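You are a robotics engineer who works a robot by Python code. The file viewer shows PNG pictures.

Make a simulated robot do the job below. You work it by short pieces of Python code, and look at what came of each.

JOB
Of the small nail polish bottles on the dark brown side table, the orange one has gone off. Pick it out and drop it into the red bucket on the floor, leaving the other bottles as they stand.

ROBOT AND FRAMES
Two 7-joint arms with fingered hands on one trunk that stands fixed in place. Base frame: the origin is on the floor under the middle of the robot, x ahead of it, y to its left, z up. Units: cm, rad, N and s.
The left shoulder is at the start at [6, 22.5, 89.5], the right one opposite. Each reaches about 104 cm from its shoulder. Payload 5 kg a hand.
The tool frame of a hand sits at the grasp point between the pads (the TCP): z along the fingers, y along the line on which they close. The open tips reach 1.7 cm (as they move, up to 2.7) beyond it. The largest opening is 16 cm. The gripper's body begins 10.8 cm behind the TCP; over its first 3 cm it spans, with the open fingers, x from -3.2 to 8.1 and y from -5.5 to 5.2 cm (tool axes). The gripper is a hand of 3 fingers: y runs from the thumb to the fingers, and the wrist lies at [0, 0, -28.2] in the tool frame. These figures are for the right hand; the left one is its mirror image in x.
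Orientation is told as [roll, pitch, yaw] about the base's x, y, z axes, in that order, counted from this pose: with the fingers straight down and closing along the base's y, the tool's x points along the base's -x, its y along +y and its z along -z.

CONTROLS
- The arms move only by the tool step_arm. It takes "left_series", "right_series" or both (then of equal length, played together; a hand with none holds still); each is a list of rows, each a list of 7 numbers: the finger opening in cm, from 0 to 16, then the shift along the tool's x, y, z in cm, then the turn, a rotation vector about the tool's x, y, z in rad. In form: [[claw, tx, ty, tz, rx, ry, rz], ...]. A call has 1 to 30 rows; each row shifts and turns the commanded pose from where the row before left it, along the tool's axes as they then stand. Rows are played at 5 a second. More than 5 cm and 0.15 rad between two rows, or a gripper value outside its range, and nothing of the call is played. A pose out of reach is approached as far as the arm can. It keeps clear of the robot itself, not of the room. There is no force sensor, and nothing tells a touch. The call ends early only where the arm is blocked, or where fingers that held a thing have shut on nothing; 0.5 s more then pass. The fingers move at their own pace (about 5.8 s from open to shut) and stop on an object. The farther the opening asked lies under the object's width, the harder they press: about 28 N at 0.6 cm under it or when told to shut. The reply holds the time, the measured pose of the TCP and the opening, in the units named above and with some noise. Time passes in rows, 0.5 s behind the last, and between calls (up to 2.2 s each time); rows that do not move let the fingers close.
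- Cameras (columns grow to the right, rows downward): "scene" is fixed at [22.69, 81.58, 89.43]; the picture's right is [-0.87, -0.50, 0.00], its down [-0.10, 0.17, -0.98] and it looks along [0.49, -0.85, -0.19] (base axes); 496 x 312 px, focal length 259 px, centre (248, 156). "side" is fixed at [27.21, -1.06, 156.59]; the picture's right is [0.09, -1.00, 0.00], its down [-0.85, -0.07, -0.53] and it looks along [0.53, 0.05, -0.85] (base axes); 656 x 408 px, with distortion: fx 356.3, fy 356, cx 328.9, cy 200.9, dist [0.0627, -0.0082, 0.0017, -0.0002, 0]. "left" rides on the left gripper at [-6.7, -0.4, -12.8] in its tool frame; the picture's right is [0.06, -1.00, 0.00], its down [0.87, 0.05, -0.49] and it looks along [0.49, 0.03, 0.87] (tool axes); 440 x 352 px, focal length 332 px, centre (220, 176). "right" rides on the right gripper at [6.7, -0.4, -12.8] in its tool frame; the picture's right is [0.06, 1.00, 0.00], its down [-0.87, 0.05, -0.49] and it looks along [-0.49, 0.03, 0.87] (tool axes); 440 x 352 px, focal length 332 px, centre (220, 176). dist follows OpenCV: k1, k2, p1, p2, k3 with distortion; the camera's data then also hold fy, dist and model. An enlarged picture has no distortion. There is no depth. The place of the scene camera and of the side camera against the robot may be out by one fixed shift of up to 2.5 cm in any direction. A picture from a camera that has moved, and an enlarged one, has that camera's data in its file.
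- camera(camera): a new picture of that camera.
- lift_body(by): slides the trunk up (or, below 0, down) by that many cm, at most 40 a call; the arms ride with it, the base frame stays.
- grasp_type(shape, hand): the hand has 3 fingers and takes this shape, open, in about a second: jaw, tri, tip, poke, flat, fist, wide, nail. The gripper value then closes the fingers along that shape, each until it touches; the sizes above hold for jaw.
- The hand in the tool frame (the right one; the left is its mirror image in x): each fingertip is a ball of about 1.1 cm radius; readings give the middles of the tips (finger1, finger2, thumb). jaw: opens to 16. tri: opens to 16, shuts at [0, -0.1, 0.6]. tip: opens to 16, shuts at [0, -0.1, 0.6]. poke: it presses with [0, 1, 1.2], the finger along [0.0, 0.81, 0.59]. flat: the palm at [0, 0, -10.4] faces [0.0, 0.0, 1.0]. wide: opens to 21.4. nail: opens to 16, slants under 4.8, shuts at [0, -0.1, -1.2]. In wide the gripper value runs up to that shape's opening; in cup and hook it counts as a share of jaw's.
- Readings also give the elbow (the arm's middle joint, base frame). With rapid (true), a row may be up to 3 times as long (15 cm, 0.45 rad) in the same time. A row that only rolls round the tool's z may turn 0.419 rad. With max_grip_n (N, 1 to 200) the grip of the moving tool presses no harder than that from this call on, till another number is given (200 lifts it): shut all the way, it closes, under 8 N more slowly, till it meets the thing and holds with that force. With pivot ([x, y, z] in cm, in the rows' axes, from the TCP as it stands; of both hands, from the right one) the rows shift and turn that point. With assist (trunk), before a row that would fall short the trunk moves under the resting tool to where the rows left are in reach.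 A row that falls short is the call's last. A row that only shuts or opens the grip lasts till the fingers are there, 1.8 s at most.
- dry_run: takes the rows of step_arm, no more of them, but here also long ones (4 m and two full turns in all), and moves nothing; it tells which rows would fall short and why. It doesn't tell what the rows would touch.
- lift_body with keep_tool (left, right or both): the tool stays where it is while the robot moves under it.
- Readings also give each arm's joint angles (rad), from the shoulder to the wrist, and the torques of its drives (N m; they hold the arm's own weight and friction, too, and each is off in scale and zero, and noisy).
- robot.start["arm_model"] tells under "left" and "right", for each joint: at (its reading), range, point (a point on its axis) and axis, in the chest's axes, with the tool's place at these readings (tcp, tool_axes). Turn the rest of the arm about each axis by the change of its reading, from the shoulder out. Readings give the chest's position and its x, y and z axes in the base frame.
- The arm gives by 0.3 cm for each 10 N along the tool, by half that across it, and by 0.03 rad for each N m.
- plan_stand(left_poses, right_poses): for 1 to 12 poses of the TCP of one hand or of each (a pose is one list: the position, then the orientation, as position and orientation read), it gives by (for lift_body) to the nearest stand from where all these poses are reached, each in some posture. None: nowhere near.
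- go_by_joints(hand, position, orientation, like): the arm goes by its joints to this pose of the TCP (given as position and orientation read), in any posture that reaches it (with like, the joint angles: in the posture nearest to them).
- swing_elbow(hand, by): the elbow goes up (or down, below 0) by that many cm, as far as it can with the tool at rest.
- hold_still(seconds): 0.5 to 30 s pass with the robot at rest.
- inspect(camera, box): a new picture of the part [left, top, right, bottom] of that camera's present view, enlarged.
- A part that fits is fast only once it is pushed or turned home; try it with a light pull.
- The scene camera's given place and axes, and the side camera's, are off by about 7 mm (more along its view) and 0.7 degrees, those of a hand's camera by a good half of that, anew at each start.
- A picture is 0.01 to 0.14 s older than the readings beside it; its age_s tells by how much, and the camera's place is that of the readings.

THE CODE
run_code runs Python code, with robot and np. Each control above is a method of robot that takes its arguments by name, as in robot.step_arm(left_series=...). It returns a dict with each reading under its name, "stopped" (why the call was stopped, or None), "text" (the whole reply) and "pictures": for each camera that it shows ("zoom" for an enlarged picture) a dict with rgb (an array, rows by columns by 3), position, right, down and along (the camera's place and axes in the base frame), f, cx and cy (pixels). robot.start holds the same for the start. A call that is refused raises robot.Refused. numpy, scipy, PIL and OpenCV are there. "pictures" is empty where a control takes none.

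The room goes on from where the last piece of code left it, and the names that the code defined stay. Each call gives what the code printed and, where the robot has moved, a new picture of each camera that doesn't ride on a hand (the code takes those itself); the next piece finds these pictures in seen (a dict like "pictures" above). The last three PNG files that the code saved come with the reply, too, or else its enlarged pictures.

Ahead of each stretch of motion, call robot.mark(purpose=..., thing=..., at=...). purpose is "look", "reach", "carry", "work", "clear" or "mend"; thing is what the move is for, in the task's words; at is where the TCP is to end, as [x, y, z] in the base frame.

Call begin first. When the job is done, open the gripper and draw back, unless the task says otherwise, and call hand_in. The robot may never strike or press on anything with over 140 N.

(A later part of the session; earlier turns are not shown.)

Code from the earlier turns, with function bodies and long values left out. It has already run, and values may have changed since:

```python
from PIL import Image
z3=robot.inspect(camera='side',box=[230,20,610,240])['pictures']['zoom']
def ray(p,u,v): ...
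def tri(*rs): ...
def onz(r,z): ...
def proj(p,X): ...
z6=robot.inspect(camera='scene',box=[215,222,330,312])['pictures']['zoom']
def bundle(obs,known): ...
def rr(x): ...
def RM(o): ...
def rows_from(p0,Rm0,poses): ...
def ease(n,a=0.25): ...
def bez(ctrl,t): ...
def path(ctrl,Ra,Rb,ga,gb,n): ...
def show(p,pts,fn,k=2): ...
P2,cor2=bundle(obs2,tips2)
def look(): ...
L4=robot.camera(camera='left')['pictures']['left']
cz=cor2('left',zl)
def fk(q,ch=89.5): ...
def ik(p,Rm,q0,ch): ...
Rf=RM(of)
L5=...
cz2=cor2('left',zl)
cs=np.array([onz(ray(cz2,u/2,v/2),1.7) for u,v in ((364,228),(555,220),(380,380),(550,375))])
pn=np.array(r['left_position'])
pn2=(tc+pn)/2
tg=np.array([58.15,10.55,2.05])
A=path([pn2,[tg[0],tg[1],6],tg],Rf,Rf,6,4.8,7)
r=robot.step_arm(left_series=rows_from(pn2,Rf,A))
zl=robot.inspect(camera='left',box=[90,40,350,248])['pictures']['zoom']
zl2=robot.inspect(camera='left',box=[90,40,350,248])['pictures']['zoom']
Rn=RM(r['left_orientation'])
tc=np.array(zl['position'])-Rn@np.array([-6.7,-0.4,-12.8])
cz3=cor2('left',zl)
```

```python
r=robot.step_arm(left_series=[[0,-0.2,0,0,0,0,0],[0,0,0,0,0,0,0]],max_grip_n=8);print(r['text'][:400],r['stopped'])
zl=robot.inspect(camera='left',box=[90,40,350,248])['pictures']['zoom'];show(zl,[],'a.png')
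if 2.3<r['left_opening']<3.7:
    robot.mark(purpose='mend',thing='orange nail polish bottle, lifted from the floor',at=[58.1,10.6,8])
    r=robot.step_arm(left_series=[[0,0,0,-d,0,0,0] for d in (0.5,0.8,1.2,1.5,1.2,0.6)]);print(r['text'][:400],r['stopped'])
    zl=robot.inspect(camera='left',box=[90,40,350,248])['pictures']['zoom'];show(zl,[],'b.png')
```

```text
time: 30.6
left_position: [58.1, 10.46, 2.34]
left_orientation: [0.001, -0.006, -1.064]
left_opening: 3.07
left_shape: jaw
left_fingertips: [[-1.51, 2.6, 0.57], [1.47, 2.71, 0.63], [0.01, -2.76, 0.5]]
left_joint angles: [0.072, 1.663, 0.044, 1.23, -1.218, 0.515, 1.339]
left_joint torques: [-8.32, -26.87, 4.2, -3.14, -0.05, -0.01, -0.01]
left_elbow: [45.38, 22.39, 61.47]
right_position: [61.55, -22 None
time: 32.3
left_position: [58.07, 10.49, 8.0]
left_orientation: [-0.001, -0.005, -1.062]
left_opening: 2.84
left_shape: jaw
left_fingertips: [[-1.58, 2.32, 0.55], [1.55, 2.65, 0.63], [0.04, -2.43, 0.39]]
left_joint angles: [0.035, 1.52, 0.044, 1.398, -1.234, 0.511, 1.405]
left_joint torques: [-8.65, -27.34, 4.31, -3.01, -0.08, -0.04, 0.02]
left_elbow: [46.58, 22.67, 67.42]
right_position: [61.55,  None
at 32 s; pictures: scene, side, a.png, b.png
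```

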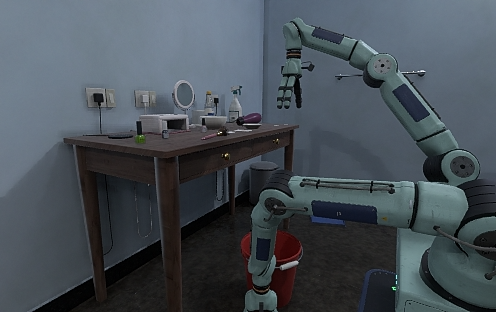

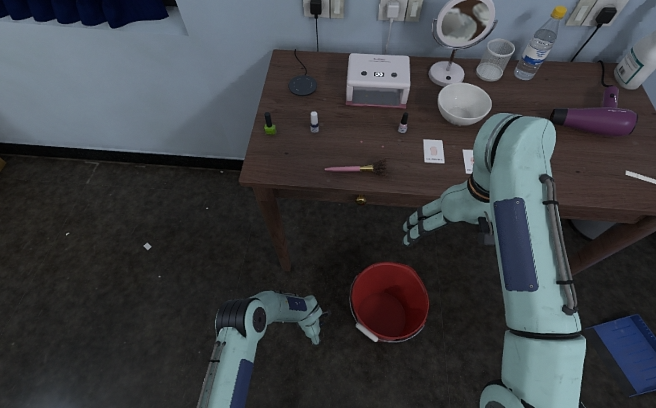

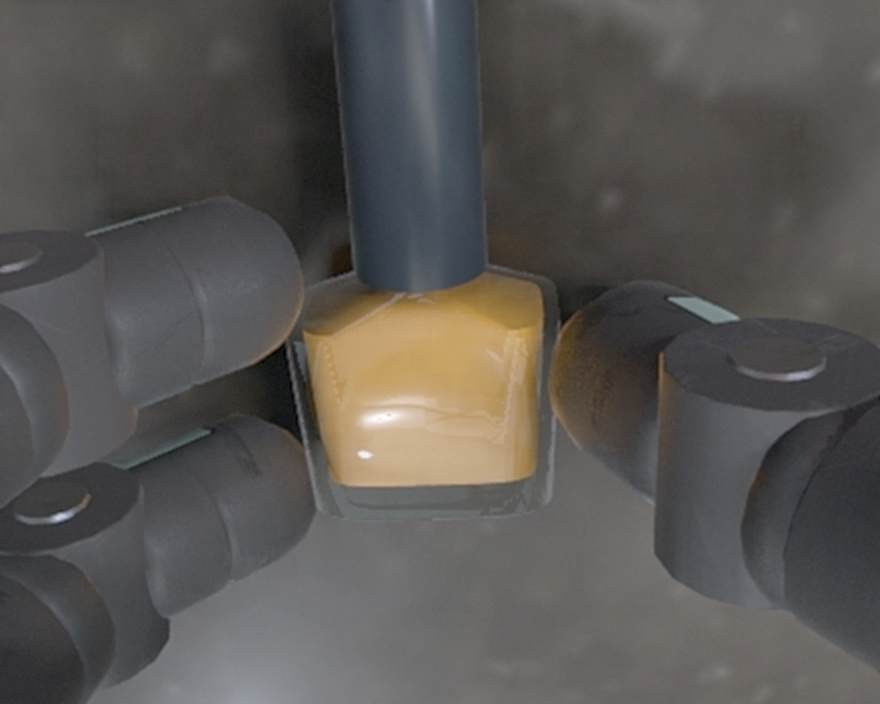

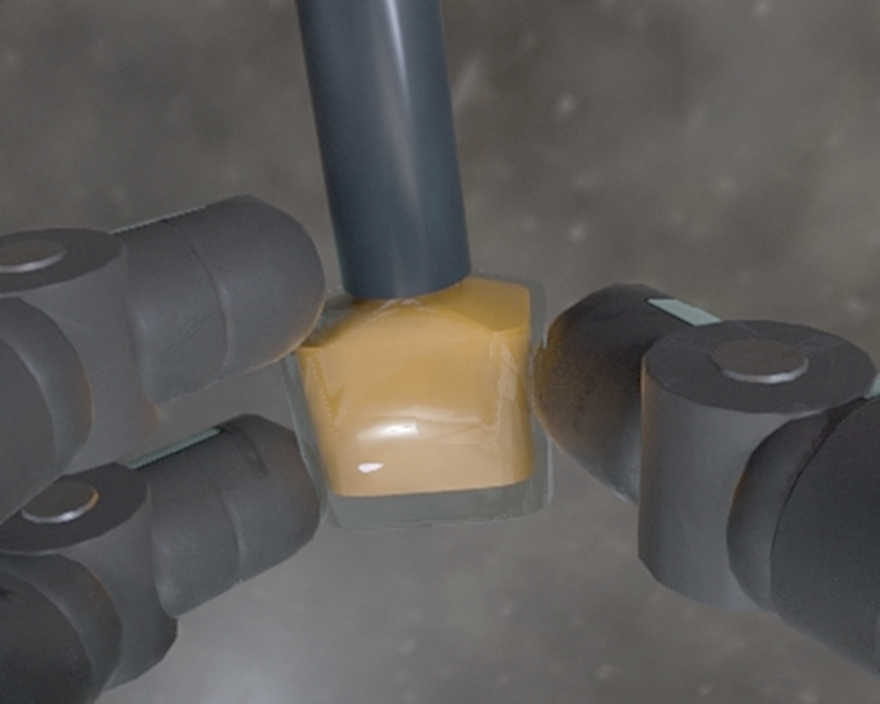

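```python
pc=np.array(r['left_position']);Rd2=RM([0,-np.radians(10),-np.radians(50)]);pd2=np.array([67.8,-18.0,15.5])
B=path([pc,[57.5,12.5,38],[61,2,44],[68.5,-20,44],pd2],Rf,Rd2,0,0,28)
def rimd(X):
    rad=np.hypot(X[0]-68.1,X[1]+18.4);zz=np.clip(X[2],0,26.4);return np.hypot(rad-(10+4*zz/26.4),X[2]-zz)
for nm,t in (('tip',[0,0,1.7]),('cap',[-6.5,0.7,0.6]),('cam',[-10,0,-12]),('thumb',[0,-7.5,-6]),('fing',[0,7.5,-6]),('back',[3.5,0,-9])):
    print(nm,min(rimd(b[1]+b[2]@np.array(t)) for b in B).round(1))
print(np.array([b[1] for b in B]).round(1)[::3])
rows=rows_from(pc,Rf,B);d=robot.dry_run(left_series=rows)['text'];print(d)
ok=min(rimd(b[1]+b[2]@np.array(t)) for b in B for t in ([0,0,1.7],[-6.5,.7,.6],[-10,0,-12],[0,-7.5,-6],[0,7.5,-6]))>3.5
if ok and d.startswith('every row'):
    robot.mark(purpose='mend',thing='orange nail polish bottle into the red bucket',at=list(map(float,pd2)))
    r=robot.step_arm(left_series=rows);print(r['text'][:400],r['stopped'])
    show(robot.camera(camera='left')['pictures']['left'],[],'L.png')
    show(robot.inspect(camera='scene',box=[190,180,360,312])['pictures']['zoom'],[],'b.png')
```

```text
tip 10.4
cap 6.4
cam 7.2
thumb 5.6
fing 5.6
back 8.1
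[[ 58.1  10.5   8.3]
 [ 58.   10.7  13.1]
 [ 58.2  10.3  21.6]
 [ 59.    7.9  30.3]
 [ 61.    2.2  37. ]
 [ 63.8  -6.2  38.5]
 [ 66.3 -13.5  34.1]
 [ 67.6 -17.3  26. ]
 [ 67.8 -18.1  18.5]
 [ 67.8 -18.   15.5]]
every row is in reach
left fingertips at the last pose, as now bent (base frame): [[70.5, -17.8, 15.1], [68.9, -15.3, 14.6], [65.9, -19.6, 15.1]]
time: 38.1
left_position: [67.86, -17.88, 15.39]
left_orientation: [0.003, -0.174, -0.871]
left_opening: 2.81
left_shape: jaw
left_fingertips: [[-1.4, 2.16, 0.64], [1.55, 2.65, 0.63], [0.04, -2.43, 0.39]]
left_joint angles: [-0.316, 1.805, 0.271, 0.658, -1.002, 0.894, 1.278]
left_joint torques: [-8.37, -31.87, 4.43, -6.42, -0.02, -0.38, 0.0]
left_elbow: [42.15, 6.17, 61.69]
right_position: [61.55, None
at 38 s; pictures: scene, side, L.png, b.png
```

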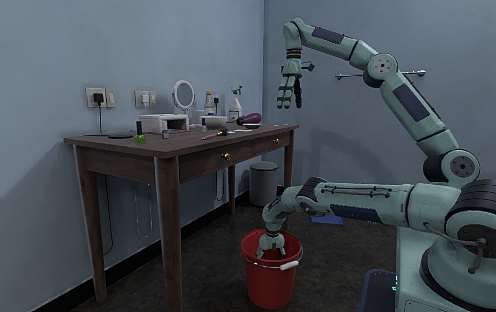

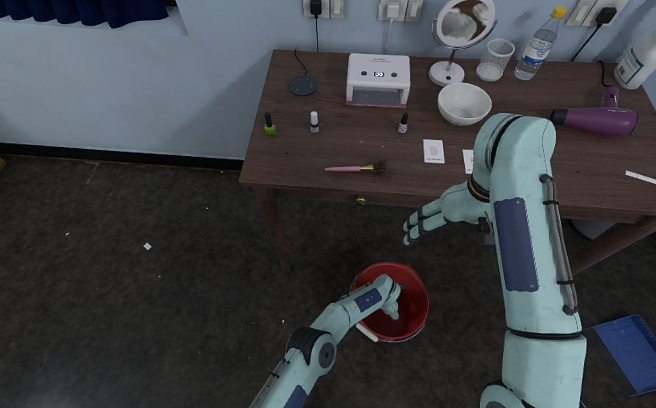

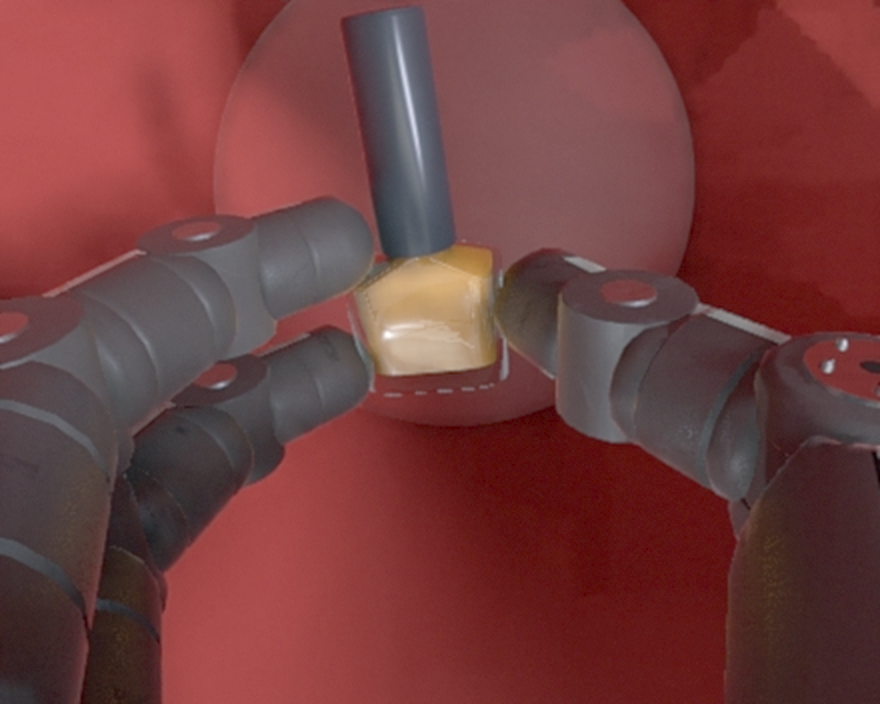

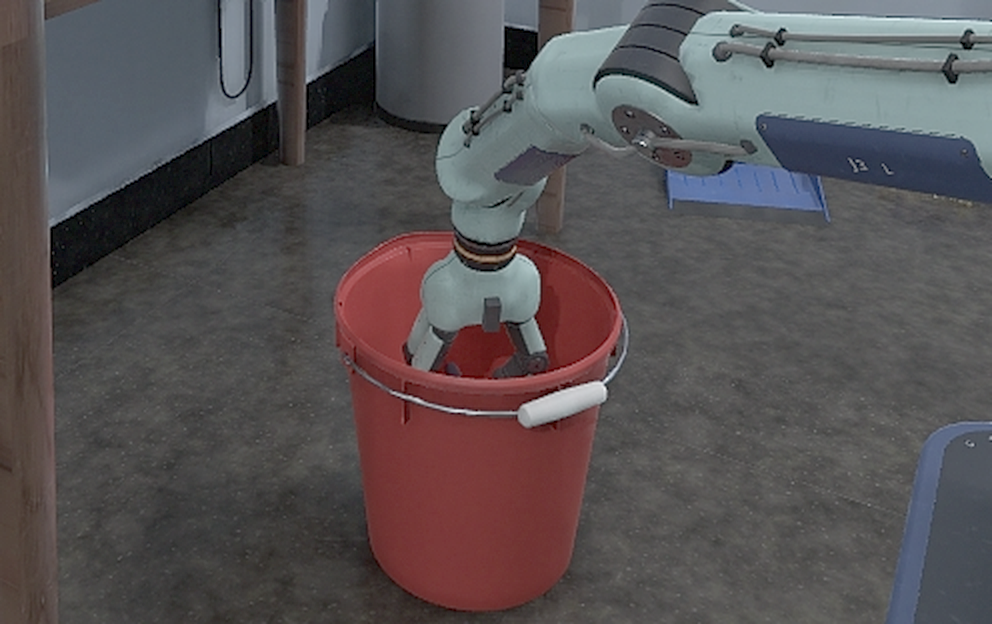

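```python
robot.mark(purpose='clear',thing='orange nail polish bottle in the red bucket',at=list(map(float,pd2)))
r=robot.step_arm(left_series=[[7,0,0,0,0,0,0]]);print(r['text'][:300],r['stopped'])
show(robot.camera(camera='left')['pictures']['left'],[],'L.png')
```

```text
time: 39.8
left_position: [67.86, -17.92, 15.43]
left_orientation: [0.003, -0.175, -0.871]
left_opening: 6.99
left_shape: jaw
left_fingertips: [[-1.49, 4.48, 0.6], [1.5, 4.55, 0.63], [-0.08, -4.62, 0.47]]
left_joint angles: [-0.316, 1.803, 0.271, 0.66, -1.002, 0.89, 1.281]
left_joint torques: [-8.55 None
at 40 s; pictures: scene, side, L.png
```

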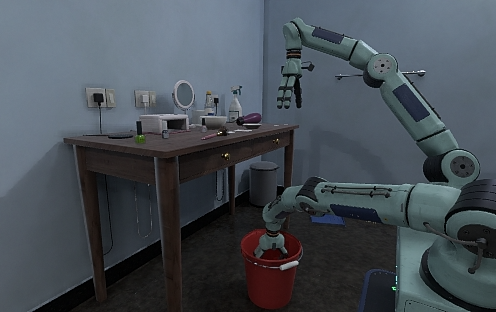

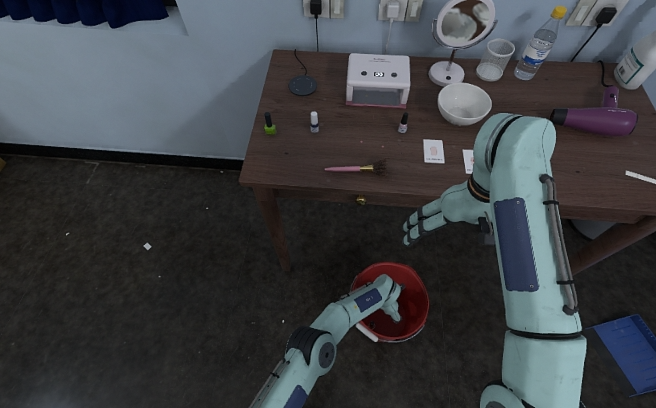

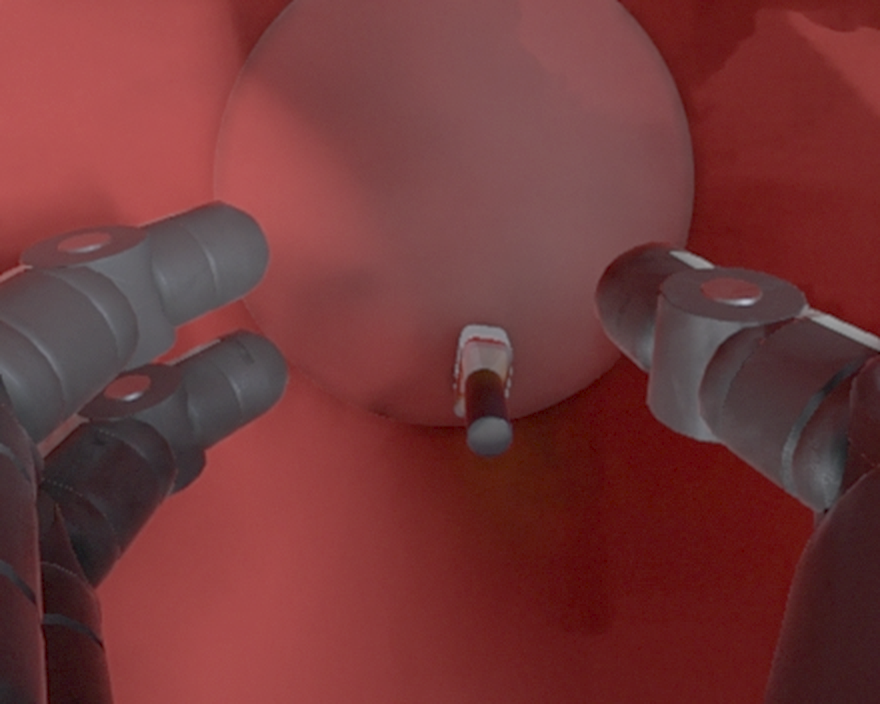

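```python
pc=np.array(r['left_position']);pe=np.array([62.5,-9,42.])
C=path([pc,pc+[0,0,20],pe],Rd2,Rd2,7,7,12)
C=[(7 if c[1][2]<30 else 10,c[1],c[2]) for c in C]
rows=rows_from(pc,Rd2,C);d=robot.dry_run(left_series=rows)['text'];print(d)
qq=ik(pe,Rd2,np.array(r['left_joint angles']),69.4)[0];pts=np.array(fk(qq,69.4)[2]);print(pts.round(1))
if d.startswith('every row'):
    robot.mark(purpose='clear',thing='red bucket',at=list(map(float,pe)))
    r=robot.step_arm(left_series=rows);print(r['text'][:600],r['stopped'])
    show(robot.inspect(camera='left',box=[110,20,370,228])['pictures']['zoom'],[],'L.png')
    za=robot.inspect(camera='side',box=[230,20,610,240])['pictures']['zoom']
    zb=robot.inspect(camera='scene',box=[215,222,330,312])['pictures']['zoom']
    Image.fromarray(np.vstack([z3['rgb'],za['rgb']])).save('a.png');Image.fromarray(np.hstack([z6['rgb'],zb['rgb']])).save('b.png')
```

```text
every row is in reach
left fingertips at the last pose, as now bent (base frame): [[66.9, -7.5, 41.7], [65.1, -5.1, 41.2], [58.9, -12.2, 41.5]]
[[ 6.  16.6 53.4]
 [ 6.  22.5 69.4]
 [16.  22.  76.1]
 [40.9 18.2 89.2]
 [49.  10.7 84.5]
 [59.5 -5.1 69.8]
 [60.3 -6.  62.9]]
time: 42.7
left_position: [62.32, -8.95, 41.94]
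left_orientation: [0.001, -0.174, -0.87]
left_opening: 9.78
left_shape: jaw
left_fingertips: [[-1.45, 5.99, 0.69], [1.57, 6.03, 0.66], [-0.03, -6.13, 0.58]]
left_joint angles: [-0.264, 1.042, 0.298, 1.525, -1.016, 0.867, 1.501]
left_joint torques: [-7.67, -26.76, 6.77, -6.97, 0.01, -0.16, -0.06]
left_elbow: [41.18, 18.31, 89.16]
right_position: [61.54, -22.31, 89.75]
right_orientation: [0.0, 0.0, 0.0]
right_opening: 15.98
right_shape: jaw
right_fingertips: [[1.51, 8.94, 0.68], [-1.46, 8.96, 0.7], [0.05, -9.23, 0.48]]
right_joint angles: [-0.351,  None
at 43 s; pictures: scene, side, L.png, a.png, b.png
```

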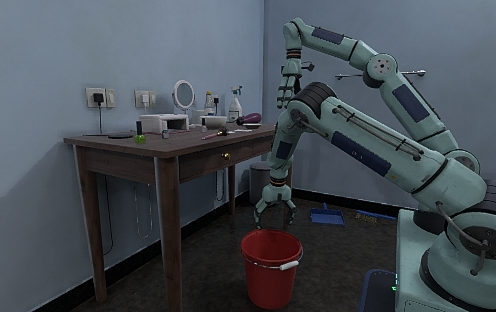

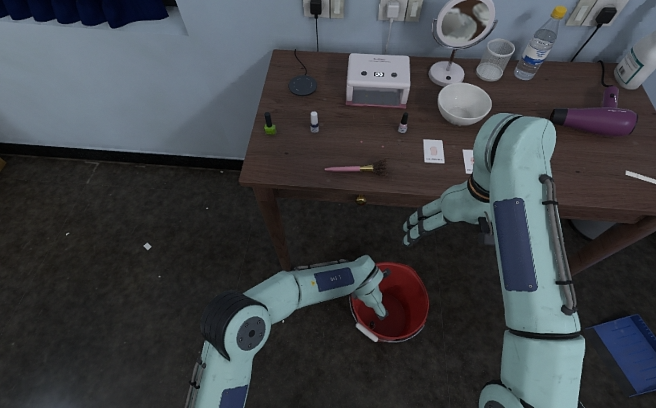

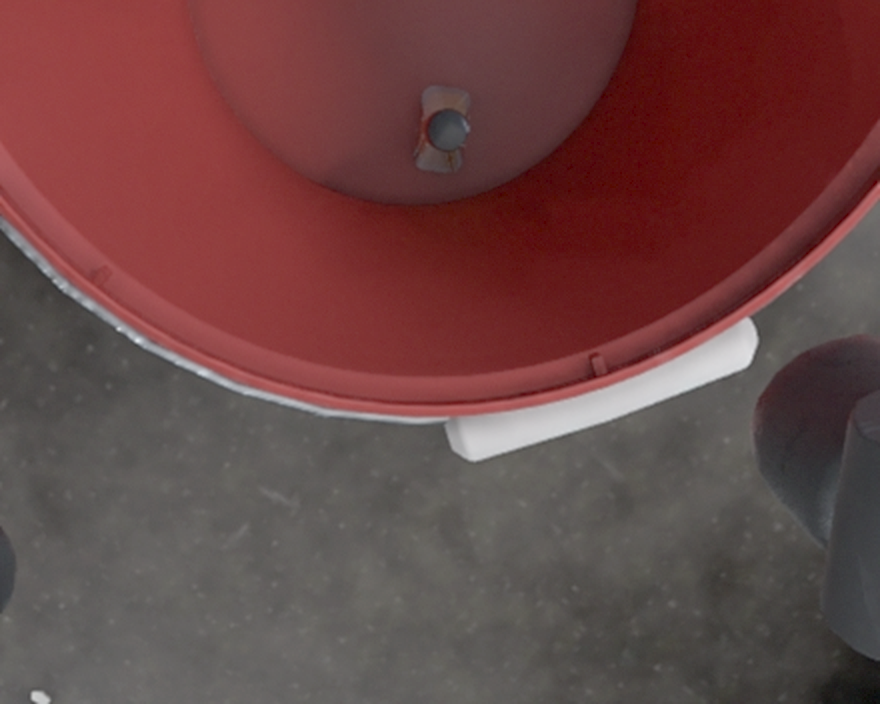

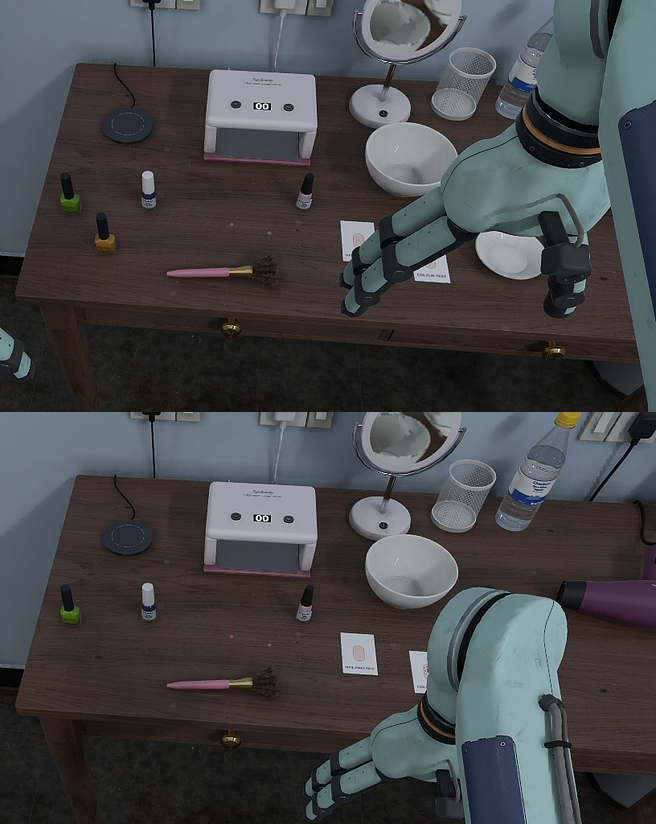

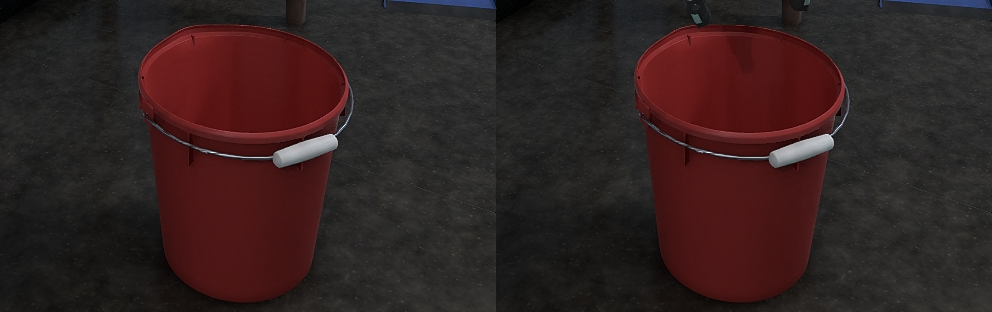

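Request:
hand_in()

```text
Handed in.
```

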